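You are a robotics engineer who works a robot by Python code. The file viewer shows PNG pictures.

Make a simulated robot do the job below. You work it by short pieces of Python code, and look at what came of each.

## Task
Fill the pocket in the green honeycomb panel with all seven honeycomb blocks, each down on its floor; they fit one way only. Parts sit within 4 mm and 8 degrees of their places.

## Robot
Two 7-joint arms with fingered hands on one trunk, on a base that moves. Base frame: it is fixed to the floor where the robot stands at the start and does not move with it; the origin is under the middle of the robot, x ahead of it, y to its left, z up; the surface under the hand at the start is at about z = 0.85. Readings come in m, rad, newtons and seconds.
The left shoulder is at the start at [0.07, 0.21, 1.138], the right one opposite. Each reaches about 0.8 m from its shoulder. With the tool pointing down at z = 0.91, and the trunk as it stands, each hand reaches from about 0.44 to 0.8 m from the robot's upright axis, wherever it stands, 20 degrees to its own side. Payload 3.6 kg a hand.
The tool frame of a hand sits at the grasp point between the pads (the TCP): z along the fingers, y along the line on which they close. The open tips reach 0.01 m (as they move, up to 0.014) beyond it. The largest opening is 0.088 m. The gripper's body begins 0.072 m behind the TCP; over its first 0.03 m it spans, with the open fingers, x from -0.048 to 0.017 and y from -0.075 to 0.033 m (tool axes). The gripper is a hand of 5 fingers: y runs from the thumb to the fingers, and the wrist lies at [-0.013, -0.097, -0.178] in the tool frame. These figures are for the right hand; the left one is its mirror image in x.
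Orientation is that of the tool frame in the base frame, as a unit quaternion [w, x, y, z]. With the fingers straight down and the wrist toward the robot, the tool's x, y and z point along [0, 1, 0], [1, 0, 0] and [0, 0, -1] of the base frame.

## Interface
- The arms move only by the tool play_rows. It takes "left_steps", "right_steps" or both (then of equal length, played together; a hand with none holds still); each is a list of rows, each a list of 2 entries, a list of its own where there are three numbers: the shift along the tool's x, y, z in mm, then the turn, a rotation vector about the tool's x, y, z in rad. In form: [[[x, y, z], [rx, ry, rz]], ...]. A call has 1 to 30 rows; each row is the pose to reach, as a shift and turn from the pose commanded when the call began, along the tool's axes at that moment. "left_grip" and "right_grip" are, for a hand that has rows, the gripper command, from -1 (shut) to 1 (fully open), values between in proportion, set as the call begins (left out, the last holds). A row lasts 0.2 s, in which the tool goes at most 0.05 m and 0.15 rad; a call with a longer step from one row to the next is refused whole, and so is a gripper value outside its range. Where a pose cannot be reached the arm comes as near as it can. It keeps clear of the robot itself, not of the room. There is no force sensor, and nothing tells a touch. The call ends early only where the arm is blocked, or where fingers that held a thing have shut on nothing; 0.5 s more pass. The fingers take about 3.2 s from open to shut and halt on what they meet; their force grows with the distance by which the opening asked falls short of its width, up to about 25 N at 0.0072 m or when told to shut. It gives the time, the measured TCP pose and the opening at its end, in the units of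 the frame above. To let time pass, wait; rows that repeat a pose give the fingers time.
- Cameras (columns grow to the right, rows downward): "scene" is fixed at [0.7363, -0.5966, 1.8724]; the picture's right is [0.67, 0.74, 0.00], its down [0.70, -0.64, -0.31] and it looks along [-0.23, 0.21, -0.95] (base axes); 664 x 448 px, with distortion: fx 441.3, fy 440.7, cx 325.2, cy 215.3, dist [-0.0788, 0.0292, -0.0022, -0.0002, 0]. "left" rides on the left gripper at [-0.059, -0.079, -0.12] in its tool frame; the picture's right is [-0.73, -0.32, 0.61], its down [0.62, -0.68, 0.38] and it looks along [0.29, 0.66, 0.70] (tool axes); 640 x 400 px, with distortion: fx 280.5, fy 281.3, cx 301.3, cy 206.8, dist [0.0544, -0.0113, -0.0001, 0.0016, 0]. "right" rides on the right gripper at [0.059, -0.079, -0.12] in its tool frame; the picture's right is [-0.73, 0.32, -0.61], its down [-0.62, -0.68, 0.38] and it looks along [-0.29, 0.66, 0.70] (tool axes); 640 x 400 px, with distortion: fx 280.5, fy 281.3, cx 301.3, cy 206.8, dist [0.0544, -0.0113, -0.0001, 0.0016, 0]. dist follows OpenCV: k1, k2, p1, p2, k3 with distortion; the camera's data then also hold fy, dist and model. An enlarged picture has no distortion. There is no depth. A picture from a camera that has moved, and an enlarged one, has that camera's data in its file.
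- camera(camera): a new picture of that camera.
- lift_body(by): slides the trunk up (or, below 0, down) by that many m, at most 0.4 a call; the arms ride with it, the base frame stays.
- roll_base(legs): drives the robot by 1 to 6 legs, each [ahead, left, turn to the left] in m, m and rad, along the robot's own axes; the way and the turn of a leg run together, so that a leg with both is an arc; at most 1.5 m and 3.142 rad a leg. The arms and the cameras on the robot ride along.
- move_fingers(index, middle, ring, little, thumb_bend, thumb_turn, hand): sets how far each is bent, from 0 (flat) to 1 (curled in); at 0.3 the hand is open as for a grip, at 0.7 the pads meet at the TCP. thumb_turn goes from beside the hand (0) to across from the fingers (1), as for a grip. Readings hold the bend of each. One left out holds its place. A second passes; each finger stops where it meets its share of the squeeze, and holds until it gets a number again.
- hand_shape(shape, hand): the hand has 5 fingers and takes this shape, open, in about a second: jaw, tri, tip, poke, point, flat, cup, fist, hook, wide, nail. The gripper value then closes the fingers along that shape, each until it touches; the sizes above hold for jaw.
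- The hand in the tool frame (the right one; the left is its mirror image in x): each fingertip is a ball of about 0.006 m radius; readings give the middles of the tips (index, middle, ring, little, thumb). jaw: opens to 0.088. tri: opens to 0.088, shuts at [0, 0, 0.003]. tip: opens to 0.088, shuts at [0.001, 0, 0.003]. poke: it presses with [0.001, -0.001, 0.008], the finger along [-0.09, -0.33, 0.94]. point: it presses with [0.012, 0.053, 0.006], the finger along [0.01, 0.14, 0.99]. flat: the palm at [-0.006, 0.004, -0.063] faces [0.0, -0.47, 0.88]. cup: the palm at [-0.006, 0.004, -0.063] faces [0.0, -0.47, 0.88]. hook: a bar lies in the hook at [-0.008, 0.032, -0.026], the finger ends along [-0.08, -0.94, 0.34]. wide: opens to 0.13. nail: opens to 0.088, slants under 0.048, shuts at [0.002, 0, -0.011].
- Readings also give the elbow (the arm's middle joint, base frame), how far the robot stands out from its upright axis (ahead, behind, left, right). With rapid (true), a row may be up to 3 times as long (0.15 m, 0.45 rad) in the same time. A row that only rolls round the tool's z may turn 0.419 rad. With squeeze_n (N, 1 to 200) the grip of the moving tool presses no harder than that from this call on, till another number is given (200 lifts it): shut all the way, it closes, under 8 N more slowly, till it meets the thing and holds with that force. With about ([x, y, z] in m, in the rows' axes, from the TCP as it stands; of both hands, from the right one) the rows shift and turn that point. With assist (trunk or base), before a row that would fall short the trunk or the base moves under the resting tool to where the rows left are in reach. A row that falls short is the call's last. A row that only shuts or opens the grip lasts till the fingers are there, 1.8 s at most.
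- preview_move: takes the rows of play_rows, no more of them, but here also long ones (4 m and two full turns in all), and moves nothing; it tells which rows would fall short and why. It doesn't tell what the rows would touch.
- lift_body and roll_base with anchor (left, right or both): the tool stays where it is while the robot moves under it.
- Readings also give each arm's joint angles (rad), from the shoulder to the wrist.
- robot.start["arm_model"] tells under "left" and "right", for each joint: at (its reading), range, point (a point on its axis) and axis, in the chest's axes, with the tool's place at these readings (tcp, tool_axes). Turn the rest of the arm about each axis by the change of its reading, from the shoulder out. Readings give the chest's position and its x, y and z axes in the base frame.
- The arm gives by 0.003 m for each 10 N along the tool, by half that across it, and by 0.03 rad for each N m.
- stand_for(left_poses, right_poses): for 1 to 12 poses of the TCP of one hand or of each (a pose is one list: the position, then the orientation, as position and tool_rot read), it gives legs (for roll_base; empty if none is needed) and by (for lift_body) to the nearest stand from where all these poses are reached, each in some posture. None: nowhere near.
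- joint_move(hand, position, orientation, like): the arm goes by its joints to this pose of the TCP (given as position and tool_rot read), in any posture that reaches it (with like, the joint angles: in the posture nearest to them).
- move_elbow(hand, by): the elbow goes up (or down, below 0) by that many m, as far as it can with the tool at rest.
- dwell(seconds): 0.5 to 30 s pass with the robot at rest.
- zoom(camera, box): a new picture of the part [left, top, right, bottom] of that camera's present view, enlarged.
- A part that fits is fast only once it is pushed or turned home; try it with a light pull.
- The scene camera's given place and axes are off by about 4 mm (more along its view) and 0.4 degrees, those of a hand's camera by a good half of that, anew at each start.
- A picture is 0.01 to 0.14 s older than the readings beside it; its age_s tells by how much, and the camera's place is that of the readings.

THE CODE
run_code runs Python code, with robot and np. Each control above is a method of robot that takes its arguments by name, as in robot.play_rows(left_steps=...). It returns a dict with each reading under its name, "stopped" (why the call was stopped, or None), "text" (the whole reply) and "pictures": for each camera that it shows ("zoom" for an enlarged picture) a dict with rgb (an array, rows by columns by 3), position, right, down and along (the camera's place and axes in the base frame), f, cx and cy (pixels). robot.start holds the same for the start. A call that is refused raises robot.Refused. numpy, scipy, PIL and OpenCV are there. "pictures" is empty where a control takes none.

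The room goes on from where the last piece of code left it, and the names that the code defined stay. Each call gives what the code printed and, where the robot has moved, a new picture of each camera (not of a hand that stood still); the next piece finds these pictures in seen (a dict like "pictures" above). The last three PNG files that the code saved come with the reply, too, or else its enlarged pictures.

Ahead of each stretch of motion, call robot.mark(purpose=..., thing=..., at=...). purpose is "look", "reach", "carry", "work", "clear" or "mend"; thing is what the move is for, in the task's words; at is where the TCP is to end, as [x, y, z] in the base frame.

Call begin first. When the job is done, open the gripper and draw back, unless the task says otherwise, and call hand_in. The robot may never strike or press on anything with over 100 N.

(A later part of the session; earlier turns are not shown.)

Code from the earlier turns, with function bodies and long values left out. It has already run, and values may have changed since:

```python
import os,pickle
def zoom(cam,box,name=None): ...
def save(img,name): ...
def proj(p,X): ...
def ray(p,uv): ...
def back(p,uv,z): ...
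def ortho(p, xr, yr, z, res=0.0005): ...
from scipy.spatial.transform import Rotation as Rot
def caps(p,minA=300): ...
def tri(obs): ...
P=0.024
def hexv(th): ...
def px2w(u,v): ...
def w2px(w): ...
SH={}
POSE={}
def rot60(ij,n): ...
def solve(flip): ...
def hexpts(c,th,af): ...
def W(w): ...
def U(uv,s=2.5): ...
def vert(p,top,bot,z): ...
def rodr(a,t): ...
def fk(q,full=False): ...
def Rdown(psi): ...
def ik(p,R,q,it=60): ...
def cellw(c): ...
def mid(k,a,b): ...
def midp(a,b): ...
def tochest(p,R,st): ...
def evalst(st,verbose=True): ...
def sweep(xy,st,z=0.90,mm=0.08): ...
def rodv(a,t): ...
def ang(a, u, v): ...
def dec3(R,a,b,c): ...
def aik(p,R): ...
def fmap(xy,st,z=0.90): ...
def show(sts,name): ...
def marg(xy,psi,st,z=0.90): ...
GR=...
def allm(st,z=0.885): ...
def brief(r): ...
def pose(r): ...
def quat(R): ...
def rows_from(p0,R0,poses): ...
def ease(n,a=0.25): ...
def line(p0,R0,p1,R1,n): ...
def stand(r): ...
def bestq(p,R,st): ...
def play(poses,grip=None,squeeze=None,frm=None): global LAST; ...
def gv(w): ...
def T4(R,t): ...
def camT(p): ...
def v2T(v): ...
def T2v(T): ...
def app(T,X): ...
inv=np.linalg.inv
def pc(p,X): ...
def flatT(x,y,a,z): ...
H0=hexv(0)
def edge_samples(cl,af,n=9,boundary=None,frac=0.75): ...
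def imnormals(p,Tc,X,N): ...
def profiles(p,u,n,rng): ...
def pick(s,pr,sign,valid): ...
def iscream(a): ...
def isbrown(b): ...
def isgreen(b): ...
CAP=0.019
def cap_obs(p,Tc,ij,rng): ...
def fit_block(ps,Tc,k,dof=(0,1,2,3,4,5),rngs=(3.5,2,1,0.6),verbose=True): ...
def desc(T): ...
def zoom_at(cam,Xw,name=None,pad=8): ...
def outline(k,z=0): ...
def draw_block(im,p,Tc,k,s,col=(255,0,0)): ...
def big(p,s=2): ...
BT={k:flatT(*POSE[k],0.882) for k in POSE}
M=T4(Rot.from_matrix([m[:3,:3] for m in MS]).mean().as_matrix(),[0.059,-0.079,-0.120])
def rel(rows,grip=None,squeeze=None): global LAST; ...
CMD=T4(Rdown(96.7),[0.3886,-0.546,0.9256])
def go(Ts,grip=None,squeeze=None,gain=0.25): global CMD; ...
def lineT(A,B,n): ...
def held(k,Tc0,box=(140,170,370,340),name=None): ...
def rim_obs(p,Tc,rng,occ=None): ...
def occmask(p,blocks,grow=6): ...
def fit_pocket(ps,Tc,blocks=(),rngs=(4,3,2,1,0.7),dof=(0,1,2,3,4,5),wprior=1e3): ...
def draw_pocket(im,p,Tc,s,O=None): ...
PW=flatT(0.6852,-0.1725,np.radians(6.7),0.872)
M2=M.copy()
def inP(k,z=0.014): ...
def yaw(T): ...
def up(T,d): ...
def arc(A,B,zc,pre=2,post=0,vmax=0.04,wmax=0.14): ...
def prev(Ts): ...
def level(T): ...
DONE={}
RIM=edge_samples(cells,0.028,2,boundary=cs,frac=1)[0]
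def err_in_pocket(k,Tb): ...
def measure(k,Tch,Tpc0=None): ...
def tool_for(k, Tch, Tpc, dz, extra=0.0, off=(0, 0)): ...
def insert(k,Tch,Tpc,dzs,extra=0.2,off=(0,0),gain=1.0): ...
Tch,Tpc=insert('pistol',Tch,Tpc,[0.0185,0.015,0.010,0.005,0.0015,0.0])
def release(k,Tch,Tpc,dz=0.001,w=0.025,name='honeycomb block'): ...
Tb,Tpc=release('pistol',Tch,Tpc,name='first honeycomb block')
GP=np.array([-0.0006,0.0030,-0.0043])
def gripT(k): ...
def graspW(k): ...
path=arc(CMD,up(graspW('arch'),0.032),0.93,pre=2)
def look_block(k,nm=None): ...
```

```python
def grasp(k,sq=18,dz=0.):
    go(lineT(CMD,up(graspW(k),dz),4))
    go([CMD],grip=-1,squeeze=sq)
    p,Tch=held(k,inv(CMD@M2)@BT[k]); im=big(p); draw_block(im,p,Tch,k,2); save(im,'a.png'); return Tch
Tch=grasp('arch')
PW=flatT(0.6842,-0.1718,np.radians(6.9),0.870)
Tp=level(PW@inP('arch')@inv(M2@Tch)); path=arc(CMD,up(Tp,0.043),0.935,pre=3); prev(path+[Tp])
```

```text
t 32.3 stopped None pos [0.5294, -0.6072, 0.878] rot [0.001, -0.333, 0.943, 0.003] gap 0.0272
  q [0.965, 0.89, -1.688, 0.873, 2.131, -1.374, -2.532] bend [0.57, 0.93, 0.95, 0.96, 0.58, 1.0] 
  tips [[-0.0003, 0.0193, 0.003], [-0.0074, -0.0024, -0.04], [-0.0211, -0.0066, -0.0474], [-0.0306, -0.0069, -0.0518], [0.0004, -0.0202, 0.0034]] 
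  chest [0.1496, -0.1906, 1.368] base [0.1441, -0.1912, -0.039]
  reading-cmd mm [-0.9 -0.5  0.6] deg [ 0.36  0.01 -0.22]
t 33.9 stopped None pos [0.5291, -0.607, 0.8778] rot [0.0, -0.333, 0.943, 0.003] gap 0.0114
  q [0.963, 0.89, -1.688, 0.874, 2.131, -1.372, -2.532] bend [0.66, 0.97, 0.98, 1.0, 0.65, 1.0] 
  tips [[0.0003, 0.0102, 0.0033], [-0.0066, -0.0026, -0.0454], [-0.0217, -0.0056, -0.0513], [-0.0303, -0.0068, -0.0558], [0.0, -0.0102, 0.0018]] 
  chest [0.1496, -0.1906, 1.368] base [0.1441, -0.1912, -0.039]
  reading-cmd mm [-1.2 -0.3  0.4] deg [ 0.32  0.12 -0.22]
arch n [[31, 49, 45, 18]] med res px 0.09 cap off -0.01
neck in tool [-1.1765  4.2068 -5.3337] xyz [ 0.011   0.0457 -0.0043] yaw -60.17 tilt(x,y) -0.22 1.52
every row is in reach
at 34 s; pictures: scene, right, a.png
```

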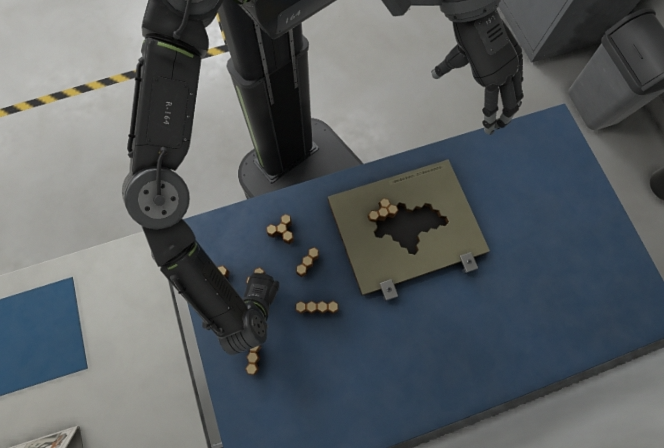

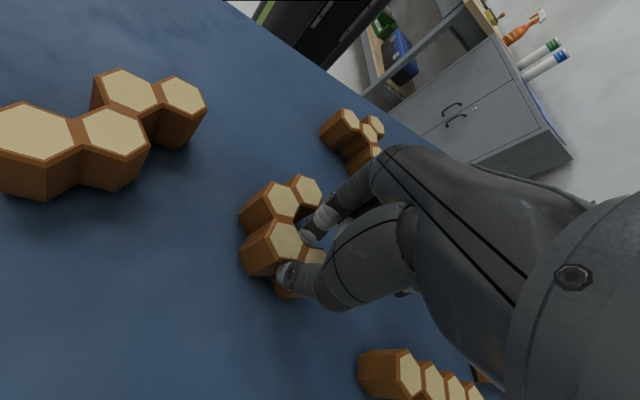

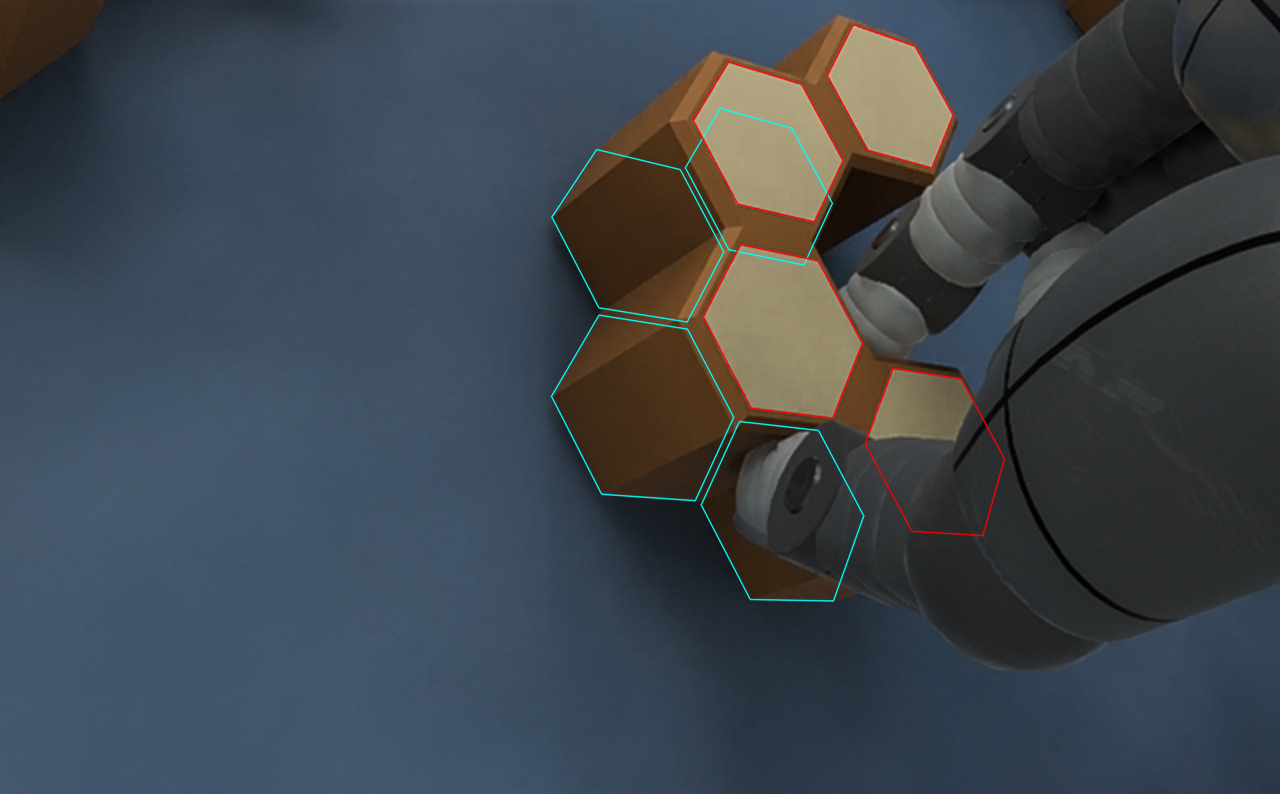

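```python
robot.mark(purpose='carry',thing='second honeycomb block',at=Tp[:3,3].tolist())
go(path)
Tch,Tpc=measure('arch',Tch)
```

```text
t 38.1 stopped None pos [0.5965, -0.2959, 0.9261] rot [0.0, 0.451, 0.893, 0.001] gap 0.0114
  q [0.894, 0.761, -1.602, 1.829, 0.475, -0.709, 0.782] bend [0.66, 1.0, 1.0, 1.0, 0.65, 1.0] 
  tips [[0.0003, 0.0102, 0.0033], [-0.0066, -0.0018, -0.0487], [-0.0214, -0.0043, -0.0552], [-0.0305, -0.0052, -0.0591], [0.0, -0.0102, 0.0018]] 
  chest [0.151, -0.1907, 1.3662] base [0.1441, -0.1912, -0.039]
  reading-cmd mm [1.  2.3 3.5] deg [ 0.1  -0.05 -0.32]
arch n [[36, 54, 27, 0]] med res px 0.10 cap off 0.01
neck in tool [-1.1306  4.5584 -5.0397] xyz [ 0.0109  0.0461 -0.0031] yaw -60.08 tilt(x,y) 0.73 2.40
pocket n [205, 54] med res px 0.10 inl 0.95 wall off -0.06
pocket n [205, 53] med res px 0.10 inl 0.96 wall off -0.06
pocket world (cmd) xyz [ 0.6851 -0.1719  0.8681] yaw 7.04 tilt(x,y) 0.22 0.05
 top err mm [[-0.9, 0.5, 42.4], [-0.9, 0.6, 43.0], [-1.0, 0.7, 43.9], [-1.0, 0.7, 44.3]]
 bottom err mm [[-1.8, -0.5, 42.4], [-1.7, -0.4, 43.0], [-1.8, -0.3, 44.0], [-1.9, -0.4, 44.3]]  rot deg [-1.8   1.5  -0.22]
at 38 s; pictures: scene, right, a.png, b.png
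```

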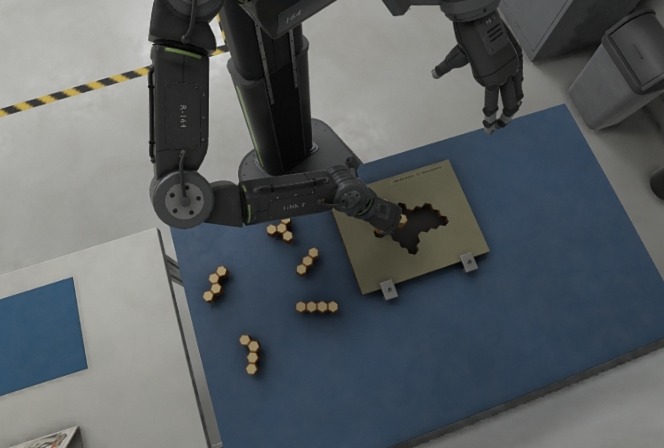

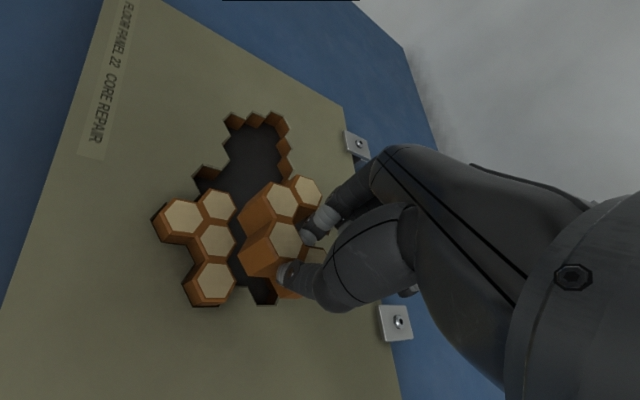

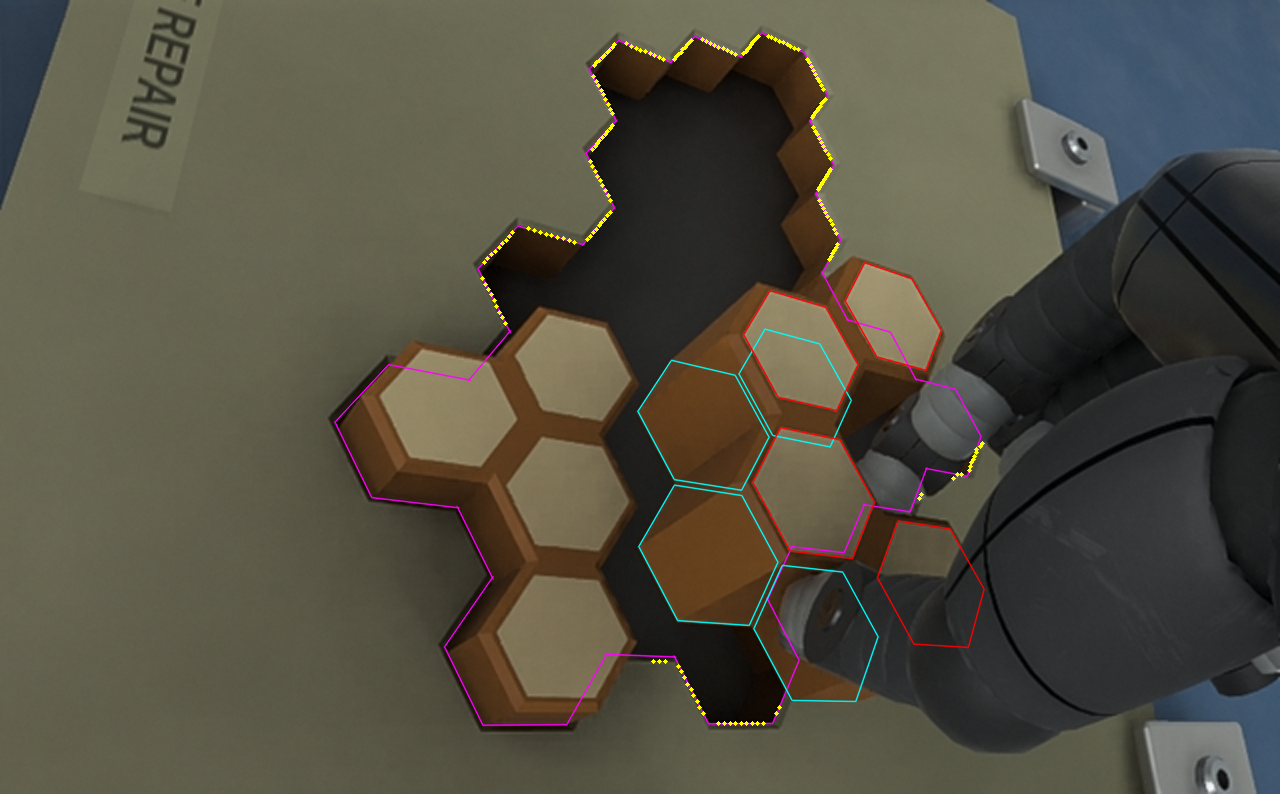

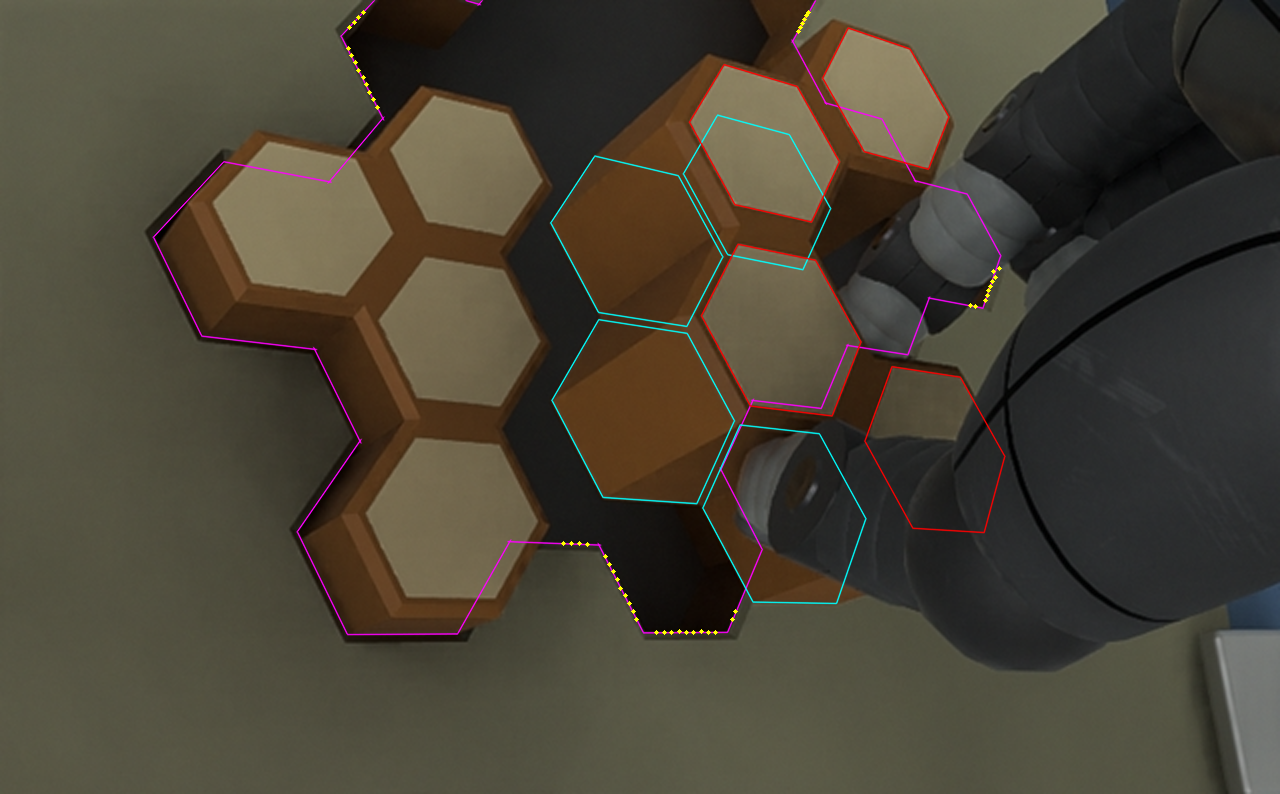

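```python
def iscream(a): return (a[...,1]>0.83*a[...,0])&(a[...,0]>1.17*a[...,2])&(a[...,0]>50)&(a[...,0]>a[...,1])
def cap_obs(p,Tc,ij,rng):
    X,N,I=edge_samples(ij,CAP); u,n=imnormals(p,Tc,X,N); s,pr,ok=profiles(p,u,n,rng)
    d,sc=pick(s,pr,-1,lambda a,b:iscream(a)&isbrown(b)); ok&=(sc>2)&(app(Tc,X)[:,2]>0.03)
    return X[ok],N[ok],(u+n*d[:,None])[ok],n[ok],I[ok]
def check_done(Tpc,ks=None):
    q=zoom_at('right',np.r_[app(PW,RIM),app(PW,RIM+[0,0,0.014])],pad=10)
    for j in (ks or DONE):
        try:
            T,O=fit_block(q,Tpc@DONE[j],j,dof=(0,1,2,5),rngs=(1.5,1,0.6))
            if len(O[0][1])>40:
                X=np.c_[SH[j]@H0,np.zeros(len(SH[j]))]; print('   seated',j,np.round((app(inv(Tpc)@T,X)-app(inP(j),X))*1000,1).tolist())
        except Exception as e: print(j,e)
Tch,Tpc=measure('arch',Tch,Tpc); check_done(Tpc)
```

```text
arch n [[36, 54, 45, 18]] med res px 0.10 cap off -0.00
neck in tool [-1.0539  4.4026 -5.3124] xyz [ 0.011   0.0459 -0.0033] yaw -60.04 tilt(x,y) 0.88 2.55
pocket n [205, 51] med res px 0.10 inl 0.96 wall off -0.06
pocket n [205, 51] med res px 0.10 inl 0.96 wall off -0.06
pocket world (cmd) xyz [ 0.6851 -0.1719  0.8681] yaw 7.04 tilt(x,y) 0.21 0.06
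 top err mm [[-1.1, 0.5, 42.5], [-1.0, 0.6, 43.1], [-1.1, 0.7, 44.2], [-1.2, 0.6, 44.6]]
 bottom err mm [[-1.9, -0.6, 42.5], [-1.9, -0.5, 43.2], [-2.0, -0.4, 44.2], [-2.1, -0.5, 44.6]]  rot deg [-2.    1.56 -0.25]
pistol n [[46, 51, 54, 54]] med res px 0.06 cap off 0.01
   seated pistol [[-0.3, -0.6, 0.1], [-0.4, -0.6, 0.0], [-0.4, -0.6, 0.0], [-0.3, -0.6, -0.0]]
at 38 s; pictures: a.png, b.png
```

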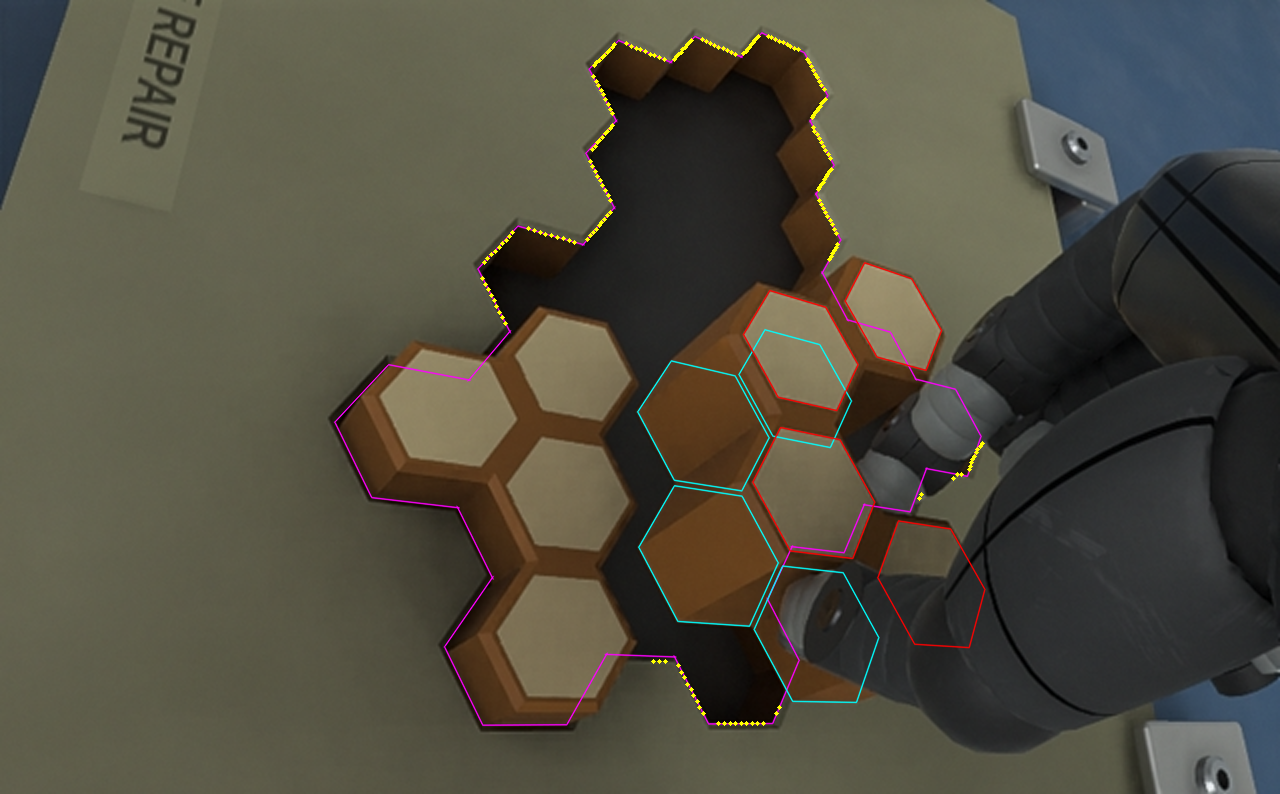

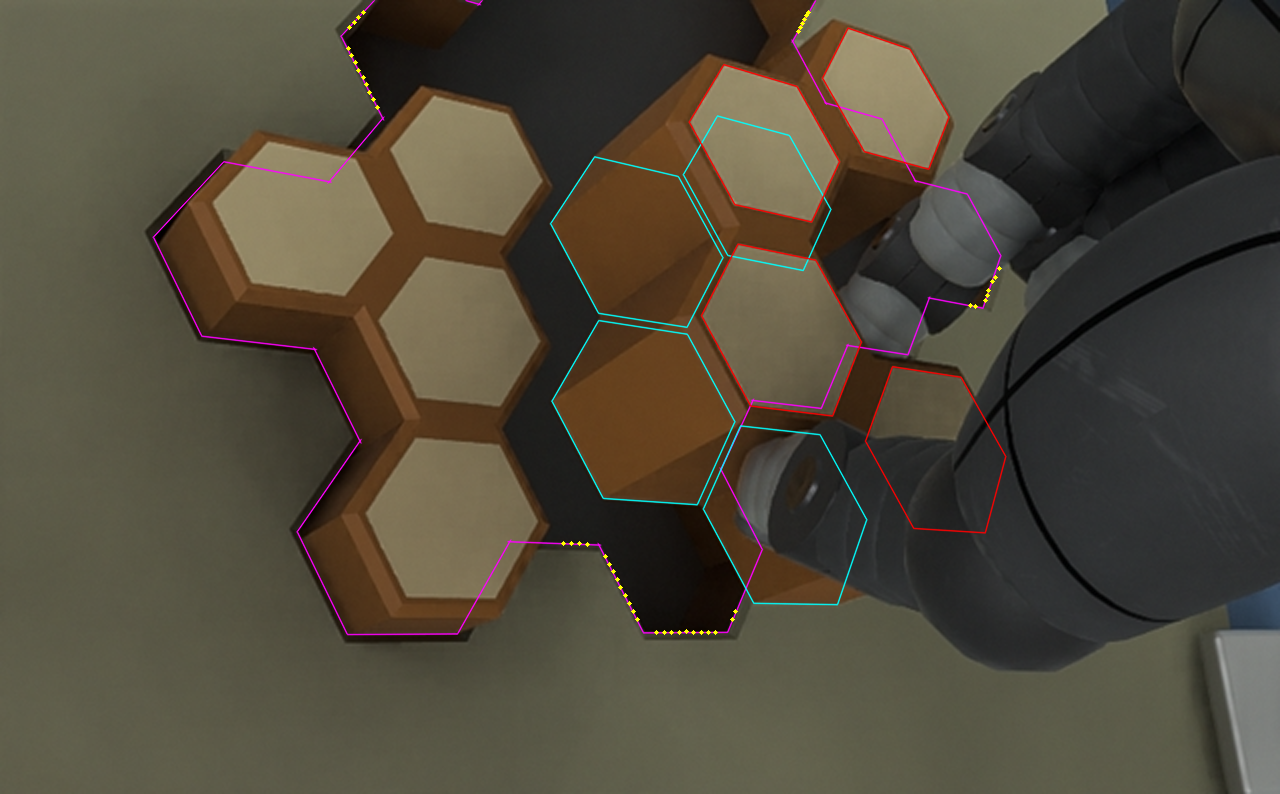

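```python
DZ=[0.040,0.036,0.032,0.027,0.022,0.018,0.014,0.009,0.004,0.001]
Tch,Tpc=insert('arch',Tch,Tpc,DZ,extra=0.2,off=(0,-0.0002)); os.remove('a.png')
```

```text
t 40.6 stopped None pos [0.5977, -0.2985, 0.8816] rot [-0.002, 0.449, 0.893, 0.023] gap 0.0104
  q [0.792, 0.719, -1.581, 1.684, 0.389, -0.562, 0.787] bend [0.66, 1.0, 1.0, 1.0, 0.65, 1.0] 
  tips [[0.0015, 0.0102, 0.003], [-0.0066, -0.0018, -0.0487], [-0.0214, -0.0043, -0.0552], [-0.0305, -0.0052, -0.0591], [0.0, -0.0102, 0.0018]] 
  chest [0.1499, -0.1896, 1.3673] base [0.1441, -0.1912, -0.039]
  reading-cmd mm [0.9 0.3 2.4] deg [ 0.13  0.22 -0.36]
arch n [[54, 54, 45, 17]] med res px 0.12 cap off -0.01
neck in tool [-1.2249  3.909  -5.0257] xyz [ 0.0118  0.0452 -0.0038] yaw -61.38 tilt(x,y) 1.63 1.14
pocket n [211, 27] med res px 0.09 inl 0.97 wall off -0.08
pocket n [211, 27] med res px 0.09 inl 0.97 wall off -0.08
pocket world (cmd) xyz [ 0.6847 -0.1717  0.8683] yaw 7.14 tilt(x,y) 0.09 0.04
 top err mm [[-0.8, -0.0, 1.5], [-0.8, -0.5, 0.9], [-0.4, -0.7, 0.6], [0.1, -0.5, 0.8]]
 bottom err mm [[-0.0, 0.1, 1.5], [-0.0, -0.4, 0.9], [0.4, -0.6, 0.6], [0.8, -0.4, 0.8]]  rot deg [ 0.21 -1.38  1.19]
at 41 s; pictures: scene, right, b.png
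```

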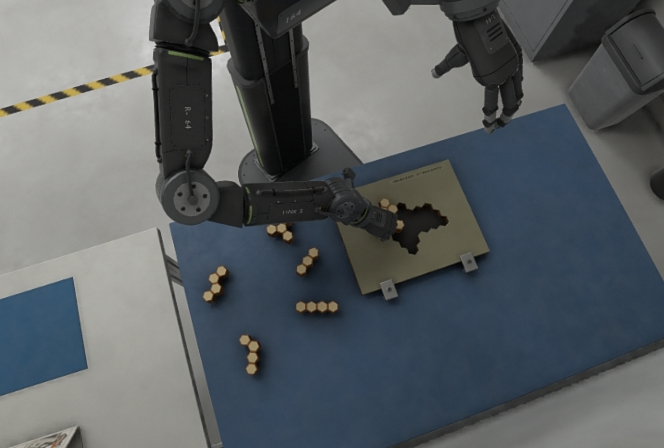

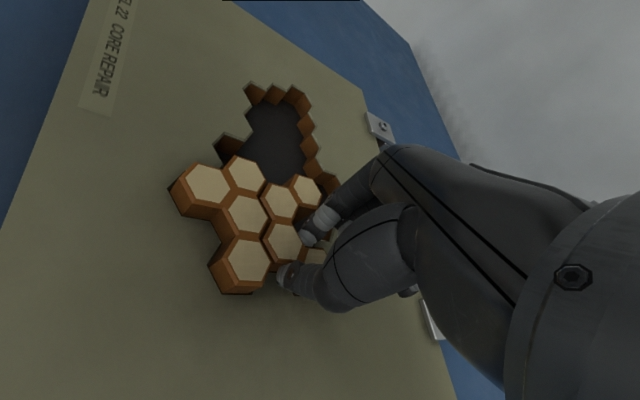

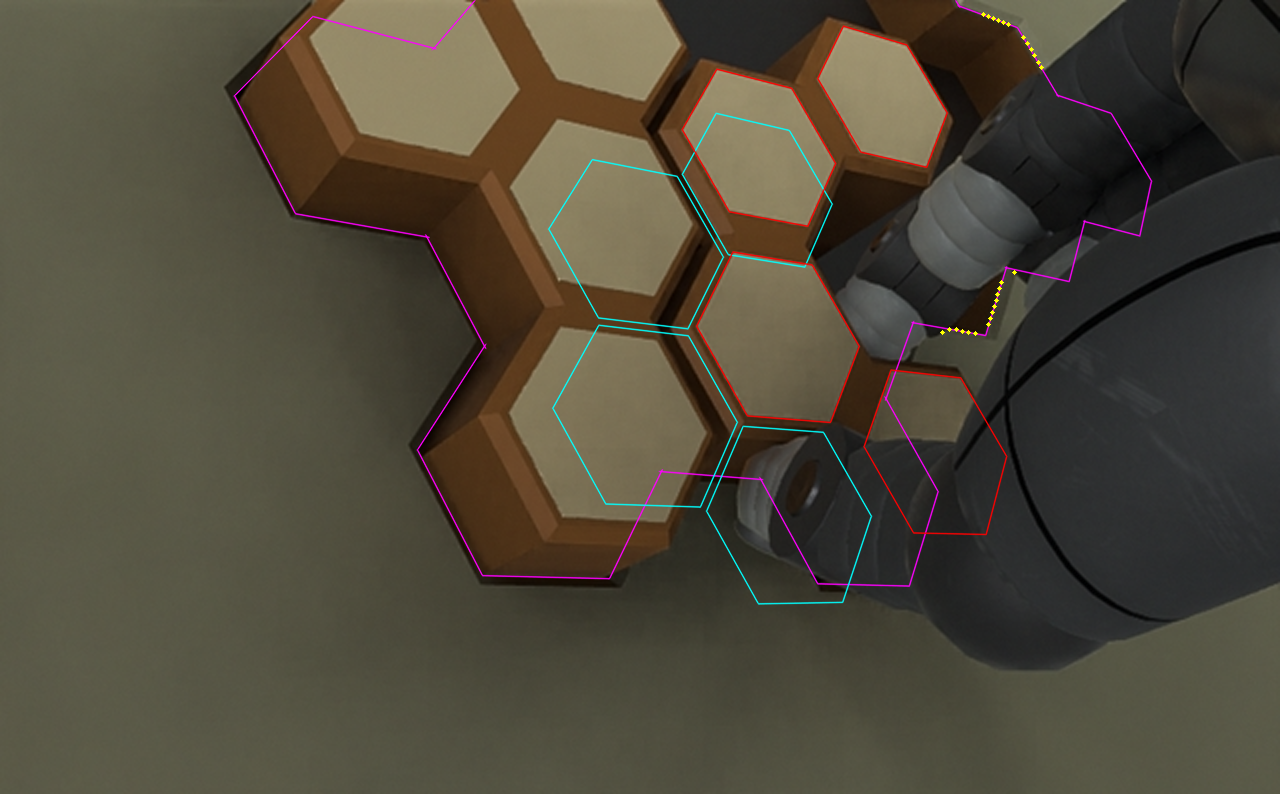

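```python
Tb,Tpc=release('arch',Tch,Tpc,dz=0.0003,w=0.022,name='second honeycomb block'); os.remove('a.png'); check_done(Tpc)
GP=np.array([-0.0008,0.0034,-0.0043]); PW=flatT(0.6847,-0.1717,np.radians(7.0),0.869)
path=arc(CMD,up(graspW('bar4'),0.030),0.925,pre=2); print(len(path)); prev(path+[graspW('bar4')])
```

```text
t 42.0 stopped None pos [0.5982, -0.2983, 0.8816] rot [-0.001, 0.449, 0.893, 0.023] gap 0.0222
  q [0.812, 0.717, -1.607, 1.681, 0.382, -0.555, 0.812] bend [0.61, 1.0, 1.0, 1.0, 0.59, 1.0] 
  tips [[0.0, 0.0155, 0.0027], [-0.0066, -0.0018, -0.0487], [-0.0214, -0.0043, -0.0552], [-0.0305, -0.0052, -0.0591], [0.0004, -0.0159, 0.0018]] 
  chest [0.1503, -0.1894, 1.3677] base [0.1441, -0.1912, -0.039]
  reading-cmd mm [1.4 0.5 2.7] deg [ 0.08  0.11 -0.36]
arch n [[53, 54, 45, 23]] med res px 0.10 cap off 0.00
neck in tool [-1.3375  4.479  -4.2669] xyz [ 0.0107  0.046  -0.0025] yaw -60.10 tilt(x,y) 1.22 2.06
pocket n [211, 28] med res px 0.08 inl 0.99 wall off -0.04
pocket n [212, 28] med res px 0.08 inl 0.98 wall off -0.05
pocket world (cmd) xyz [ 0.6845 -0.1719  0.8682] yaw 7.16 tilt(x,y) 0.10 -0.09
 top err mm [[0.7, -0.3, 0.2], [0.7, -0.2, 0.0], [0.6, -0.2, -0.0], [0.6, -0.2, 0.1]]
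 bottom err mm [[0.9, -0.3, 0.2], [0.9, -0.3, 0.0], [0.9, -0.2, -0.0], [0.8, -0.3, 0.1]]  rot deg [-0.01 -0.37 -0.07]
pistol n [[36, 54, 54, 45]] med res px 0.09 cap off 0.02
   seated pistol [[-0.9, -0.3, 0.1], [-0.9, -0.3, 0.0], [-0.8, -0.3, 0.0], [-0.9, -0.3, -0.0]]
arch n [[48, 49, 45, 20]] med res px 0.08 cap off 0.04
   seated arch [[0.7, -0.2, 0.2], [0.7, -0.2, 0.0], [0.7, -0.2, -0.1], [0.7, -0.2, 0.0]]
14
every row is in reach
at 42 s; pictures: scene, right, b.png
```

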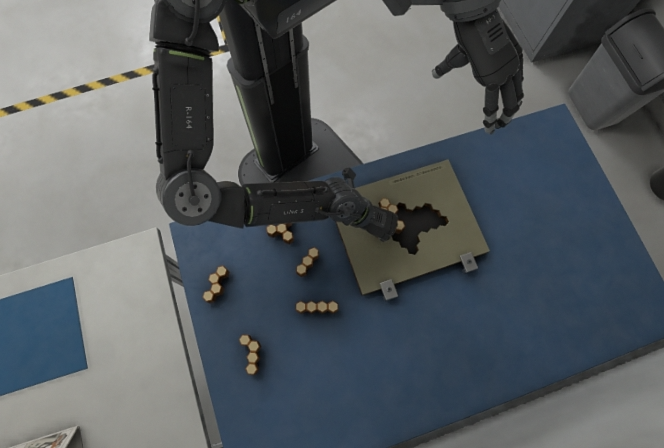

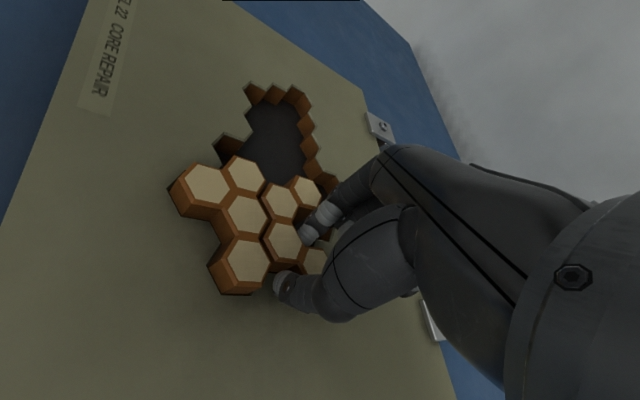

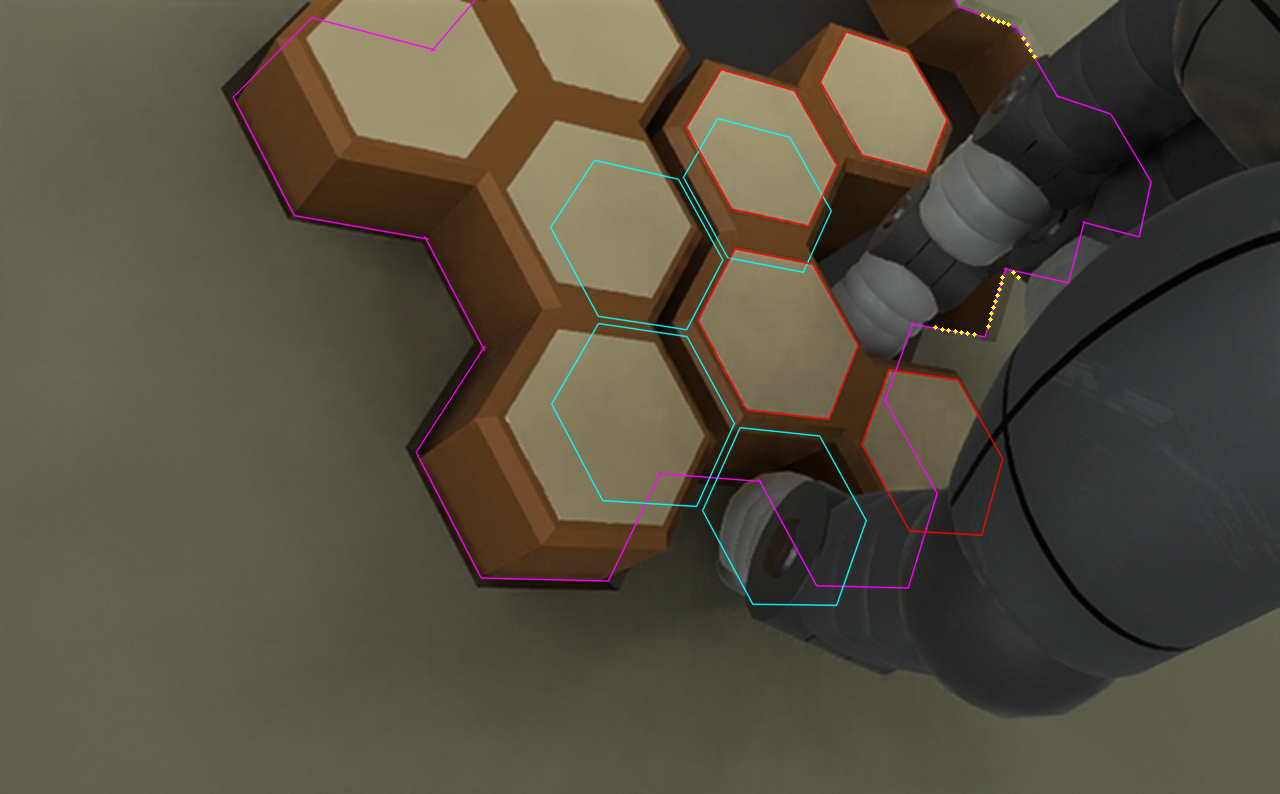

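```python
def arc(A,B,zc,pre=2,post=0,vmax=0.04,wmax=0.14):
    rv=Rot.from_matrix(A[:3,:3].T@B[:3,:3]).as_rotvec(); d=np.linalg.norm((B-A)[:2,3])
    n=int(np.ceil(max(d/vmax,np.linalg.norm(rv)/wmax)*1.2)); s=np.r_[np.zeros(pre),ease(n,0.22),np.ones(post)]; N=len(s)
    sm=lambda x:np.clip(x,0,1)**2*(3-2*np.clip(x,0,1)); nd=max(4,post+3)
    out=[]
    for i in range(N):
        T=T4(A[:3,:3]@Rot.from_rotvec(rv*s[i]).as_matrix(),A[:3,3]+(B-A)[:3,3]*s[i])
        T[2,3]=A[2,3]+(zc-A[2,3])*sm((i+1)/(pre+2))+(B[2,3]-zc)*sm((i+1-(N-nd))/nd); out.append(T)
    return out
def reach(k,name,w=0.031):
    path=arc(CMD,graspW(k),0.925,pre=2,post=3)
    if prev(path):
        robot.mark(purpose='reach',thing=name,at=graspW(k)[:3,3].tolist())
        go(path,grip=gv(w)); look_block(k)
reach('bar4','third honeycomb block')
```

```text
every row is in reach
t 45.8 stopped None pos [0.6362, -0.5312, 0.8792] rot [0.0, 0.913, 0.408, 0.0] gap 0.0317
  q [0.618, 0.85, -1.239, 1.545, 0.243, -1.147, 1.71] bend [0.56, 0.93, 0.95, 0.96, 0.57, 1.0] 
  tips [[0.0006, 0.0204, 0.0025], [-0.008, -0.0039, -0.0399], [-0.0206, -0.0057, -0.0459], [-0.0297, -0.0073, -0.0523], [-0.0003, -0.0215, 0.0023]] 
  chest [0.1503, -0.1905, 1.3673] base [0.1441, -0.1912, -0.039]
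  reading-cmd mm [-0.8  1.2  1.5] deg [-0.   -0.   -0.35]
bar4 n [[0, 25, 45, 45]] med res px 0.08 cap off -0.01
world xyz [ 0.6141 -0.5608  0.8798] yaw 48.93 tilt(x,y) -0.31 0.09 | prior xyz [ 0.6137 -0.5596  0.881 ] yaw 48.51 tilt(x,y) 0.00 0.00
to grasp (tool) [-0.6  0.8  1.1 -0.   0.  -0.4]
at 46 s; pictures: scene, right, a.png
```

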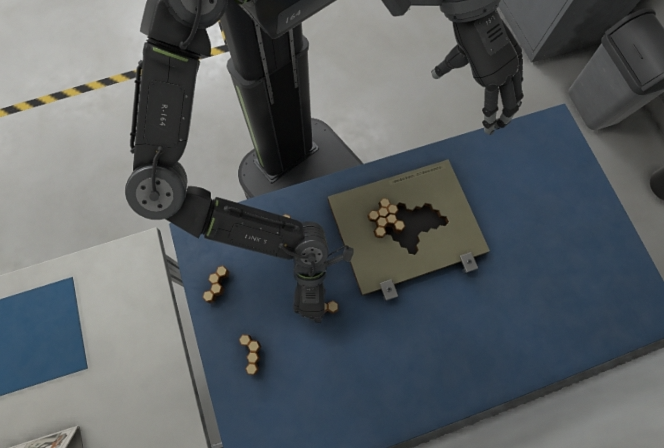

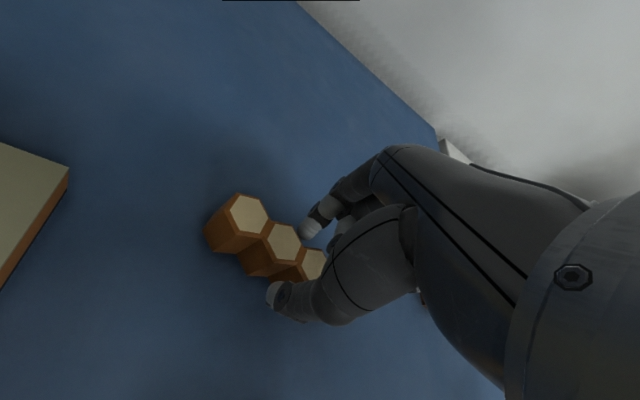

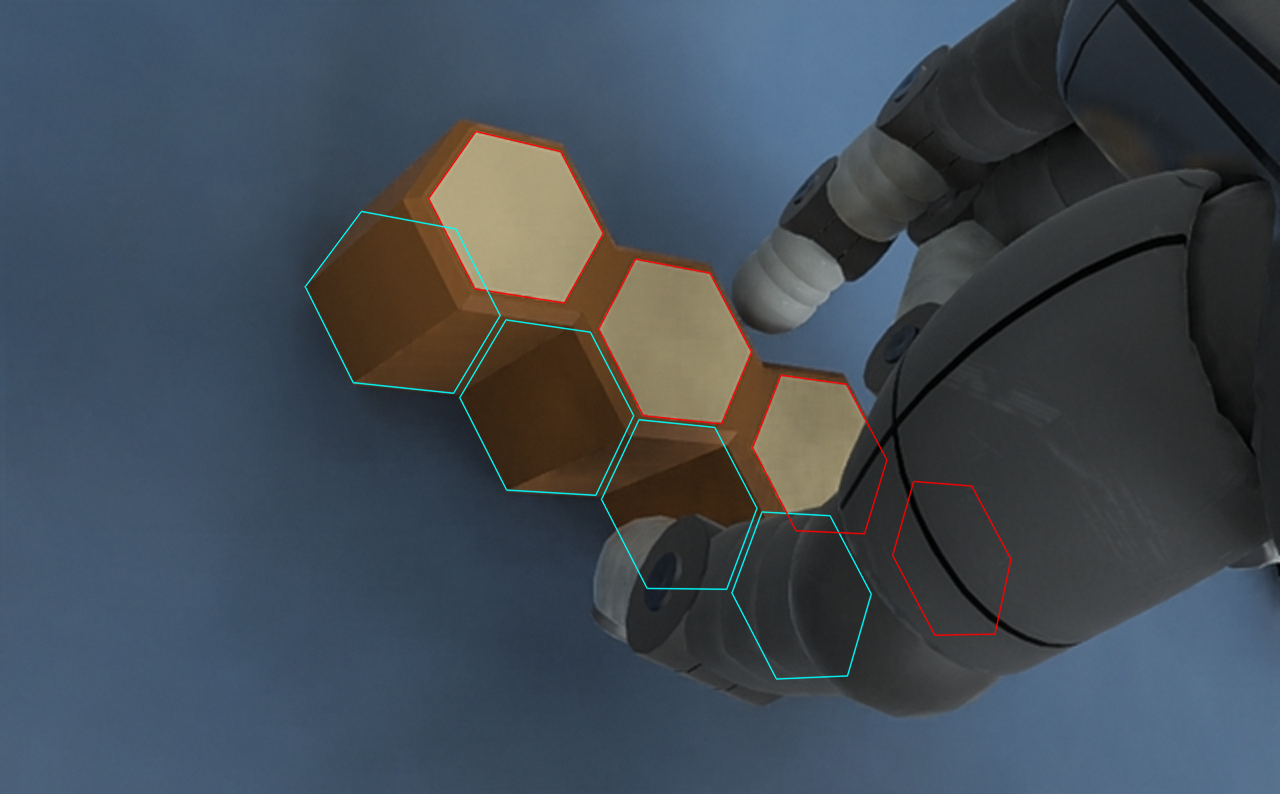

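```python
def grasp(k,sq=18,dz=0.):
    go([up(graspW(k),dz)]*4,grip=-1,squeeze=sq)
    p,Tch=held(k,inv(CMD@M2)@BT[k]); im=big(p); draw_block(im,p,Tch,k,2); save(im,'a.png'); return Tch
def plan_carry(k,Tch,h=0.043):
    Tp=PW@inP(k)@inv(M2@Tch); path=arc(CMD,up(Tp,h),0.935,pre=3); print(len(path),yaw(Tp)); prev(path+[Tp]); return Tp,path
Tch=grasp('bar4'); Tp,path=plan_carry('bar4',Tch)
```

```text
t 47.2 stopped None pos [0.6379, -0.5326, 0.8776] rot [-0.001, 0.911, 0.413, 0.0] gap 0.0124
  q [0.618, 0.85, -1.239, 1.539, 0.244, -1.134, 1.702] bend [0.64, 0.94, 0.96, 0.97, 0.66, 1.0] 
  tips [[-0.0004, 0.0124, 0.0035], [-0.0083, -0.0032, -0.0406], [-0.02, -0.0061, -0.0479], [-0.0299, -0.0055, -0.0525], [-0.0004, -0.009, 0.0024]] 
  chest [0.1504, -0.1905, 1.3673] base [0.1441, -0.1912, -0.039]
  reading-cmd mm [0.7 0.8 1. ] deg [ 0.1   0.05 -0.15]
bar4 n [[2, 18, 45, 45]] med res px 0.08 cap off -0.00
neck in tool [-1.4172  5.3799 -4.9002] xyz [-0.0374  0.0054 -0.0049] yaw 0.01 tilt(x,y) -0.05 2.17
24 97.01274755166321
every row is in reach
at 47 s; pictures: scene, right, a.png
```

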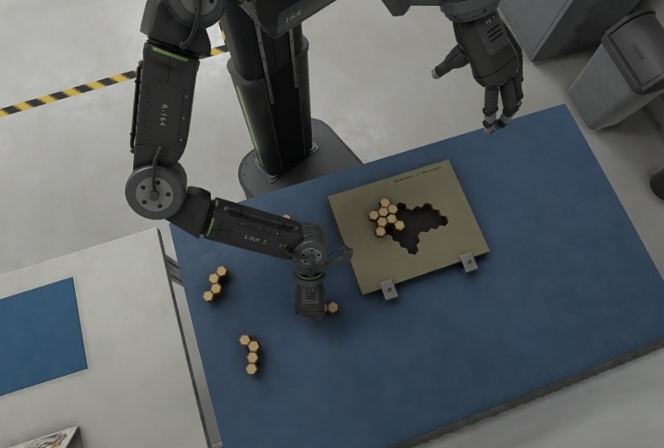

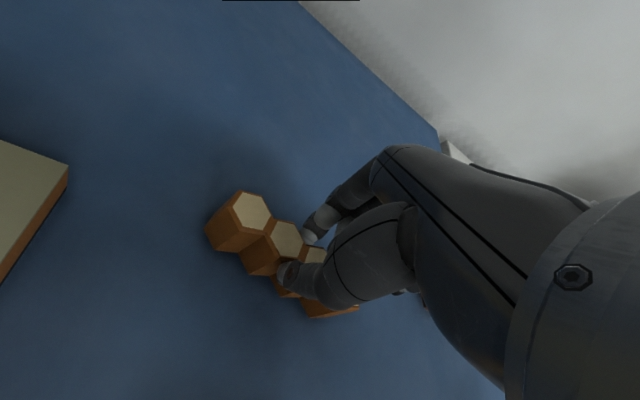

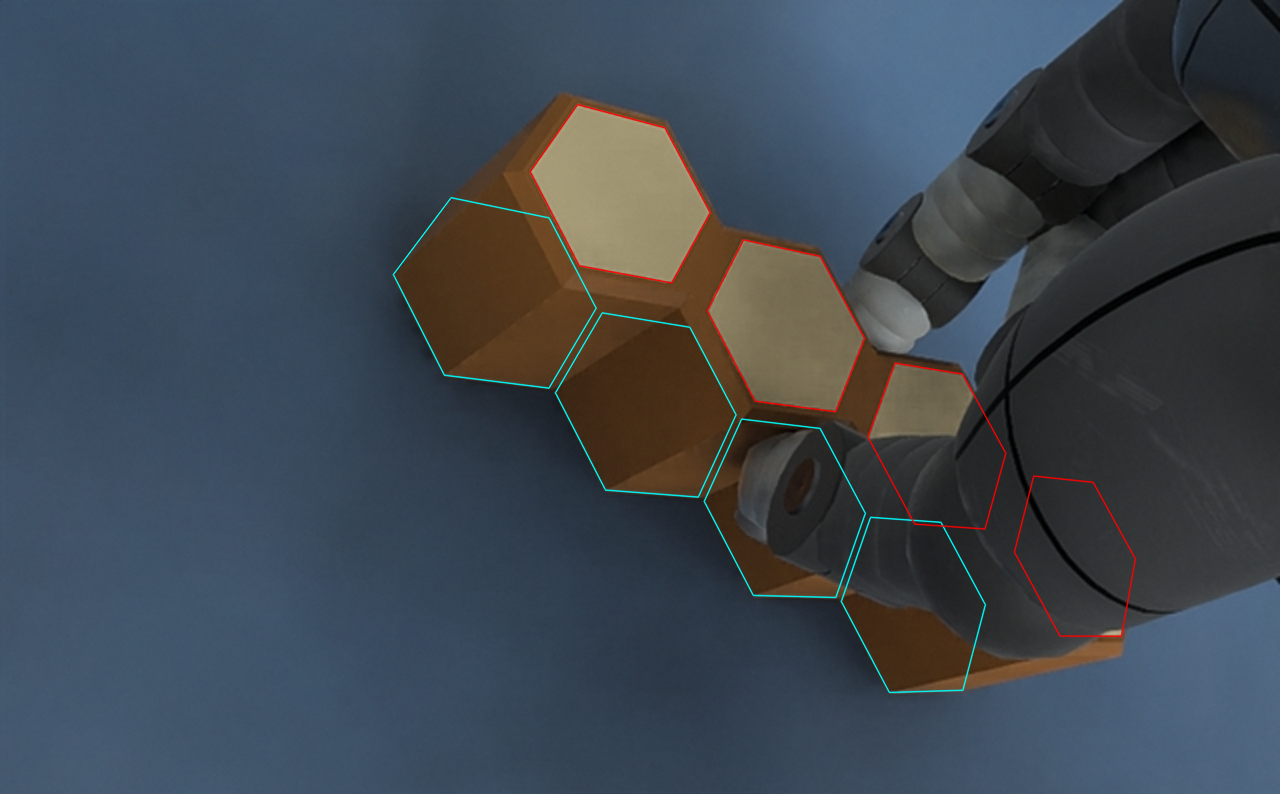

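```python
robot.mark(purpose='carry',thing='third honeycomb block',at=Tp[:3,3].tolist())
go(path)
Tch,Tpc=measure('bar4',Tch); check_done(Tpc)
```

```text
t 52.8 stopped None pos [0.6511, -0.2819, 0.9242] rot [-0.002, -0.059, 0.998, 0.02] gap 0.0116
  q [1.054, 0.482, -1.583, 1.136, 1.991, -0.897, -1.408] bend [0.65, 1.0, 1.0, 1.0, 0.67, 1.0] 
  tips [[-0.0004, 0.0124, 0.0035], [-0.0067, -0.0013, -0.0488], [-0.021, -0.005, -0.0555], [-0.0304, -0.0037, -0.0602], [-0.0004, -0.009, 0.0024]] 
  chest [0.1512, -0.1896, 1.367] base [0.1441, -0.1912, -0.039]
  reading-cmd mm [1.5 1.3 2.2] deg [ 0.12  0.15 -0.24]
bar4 n [[2, 18, 45, 54]] med res px 0.06 cap off 0.00
neck in tool [-1.3954  5.2707 -4.8695] xyz [-0.0374  0.0052 -0.0049] yaw 0.11 tilt(x,y) 0.12 1.47
pocket n [174, 159] med res px 0.10 inl 0.94 wall off 0.04
pocket n [174, 159] med res px 0.10 inl 0.94 wall off 0.04
pocket world (cmd) xyz [ 0.6844 -0.1715  0.8683] yaw 6.99 tilt(x,y) -0.04 0.19
 top err mm [[0.3, -0.6, 43.4], [0.3, -0.5, 43.4], [0.3, -0.5, 43.3], [0.3, -0.4, 43.2]]
 bottom err mm [[0.3, -0.1, 43.4], [0.3, -0.0, 43.4], [0.3, 0.0, 43.3], [0.3, 0.1, 43.2]]  rot deg [ 0.89 -0.15 -0.09]
pistol n [[45, 54, 54, 36]] med res px 0.07 cap off 0.00
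   seated pistol [[-0.7, -0.5, 0.3], [-0.7, -0.5, 0.3], [-0.6, -0.6, 0.3], [-0.7, -0.6, 0.2]]
arch n [[2, 31, 54, 54]] med res px 0.08 cap off -0.01
   seated arch [[0.9, -0.6, 0.6], [0.9, -0.5, 0.5], [0.9, -0.5, 0.4], [0.8, -0.5, 0.5]]
at 53 s; pictures: scene, right, a.png, b.png
```

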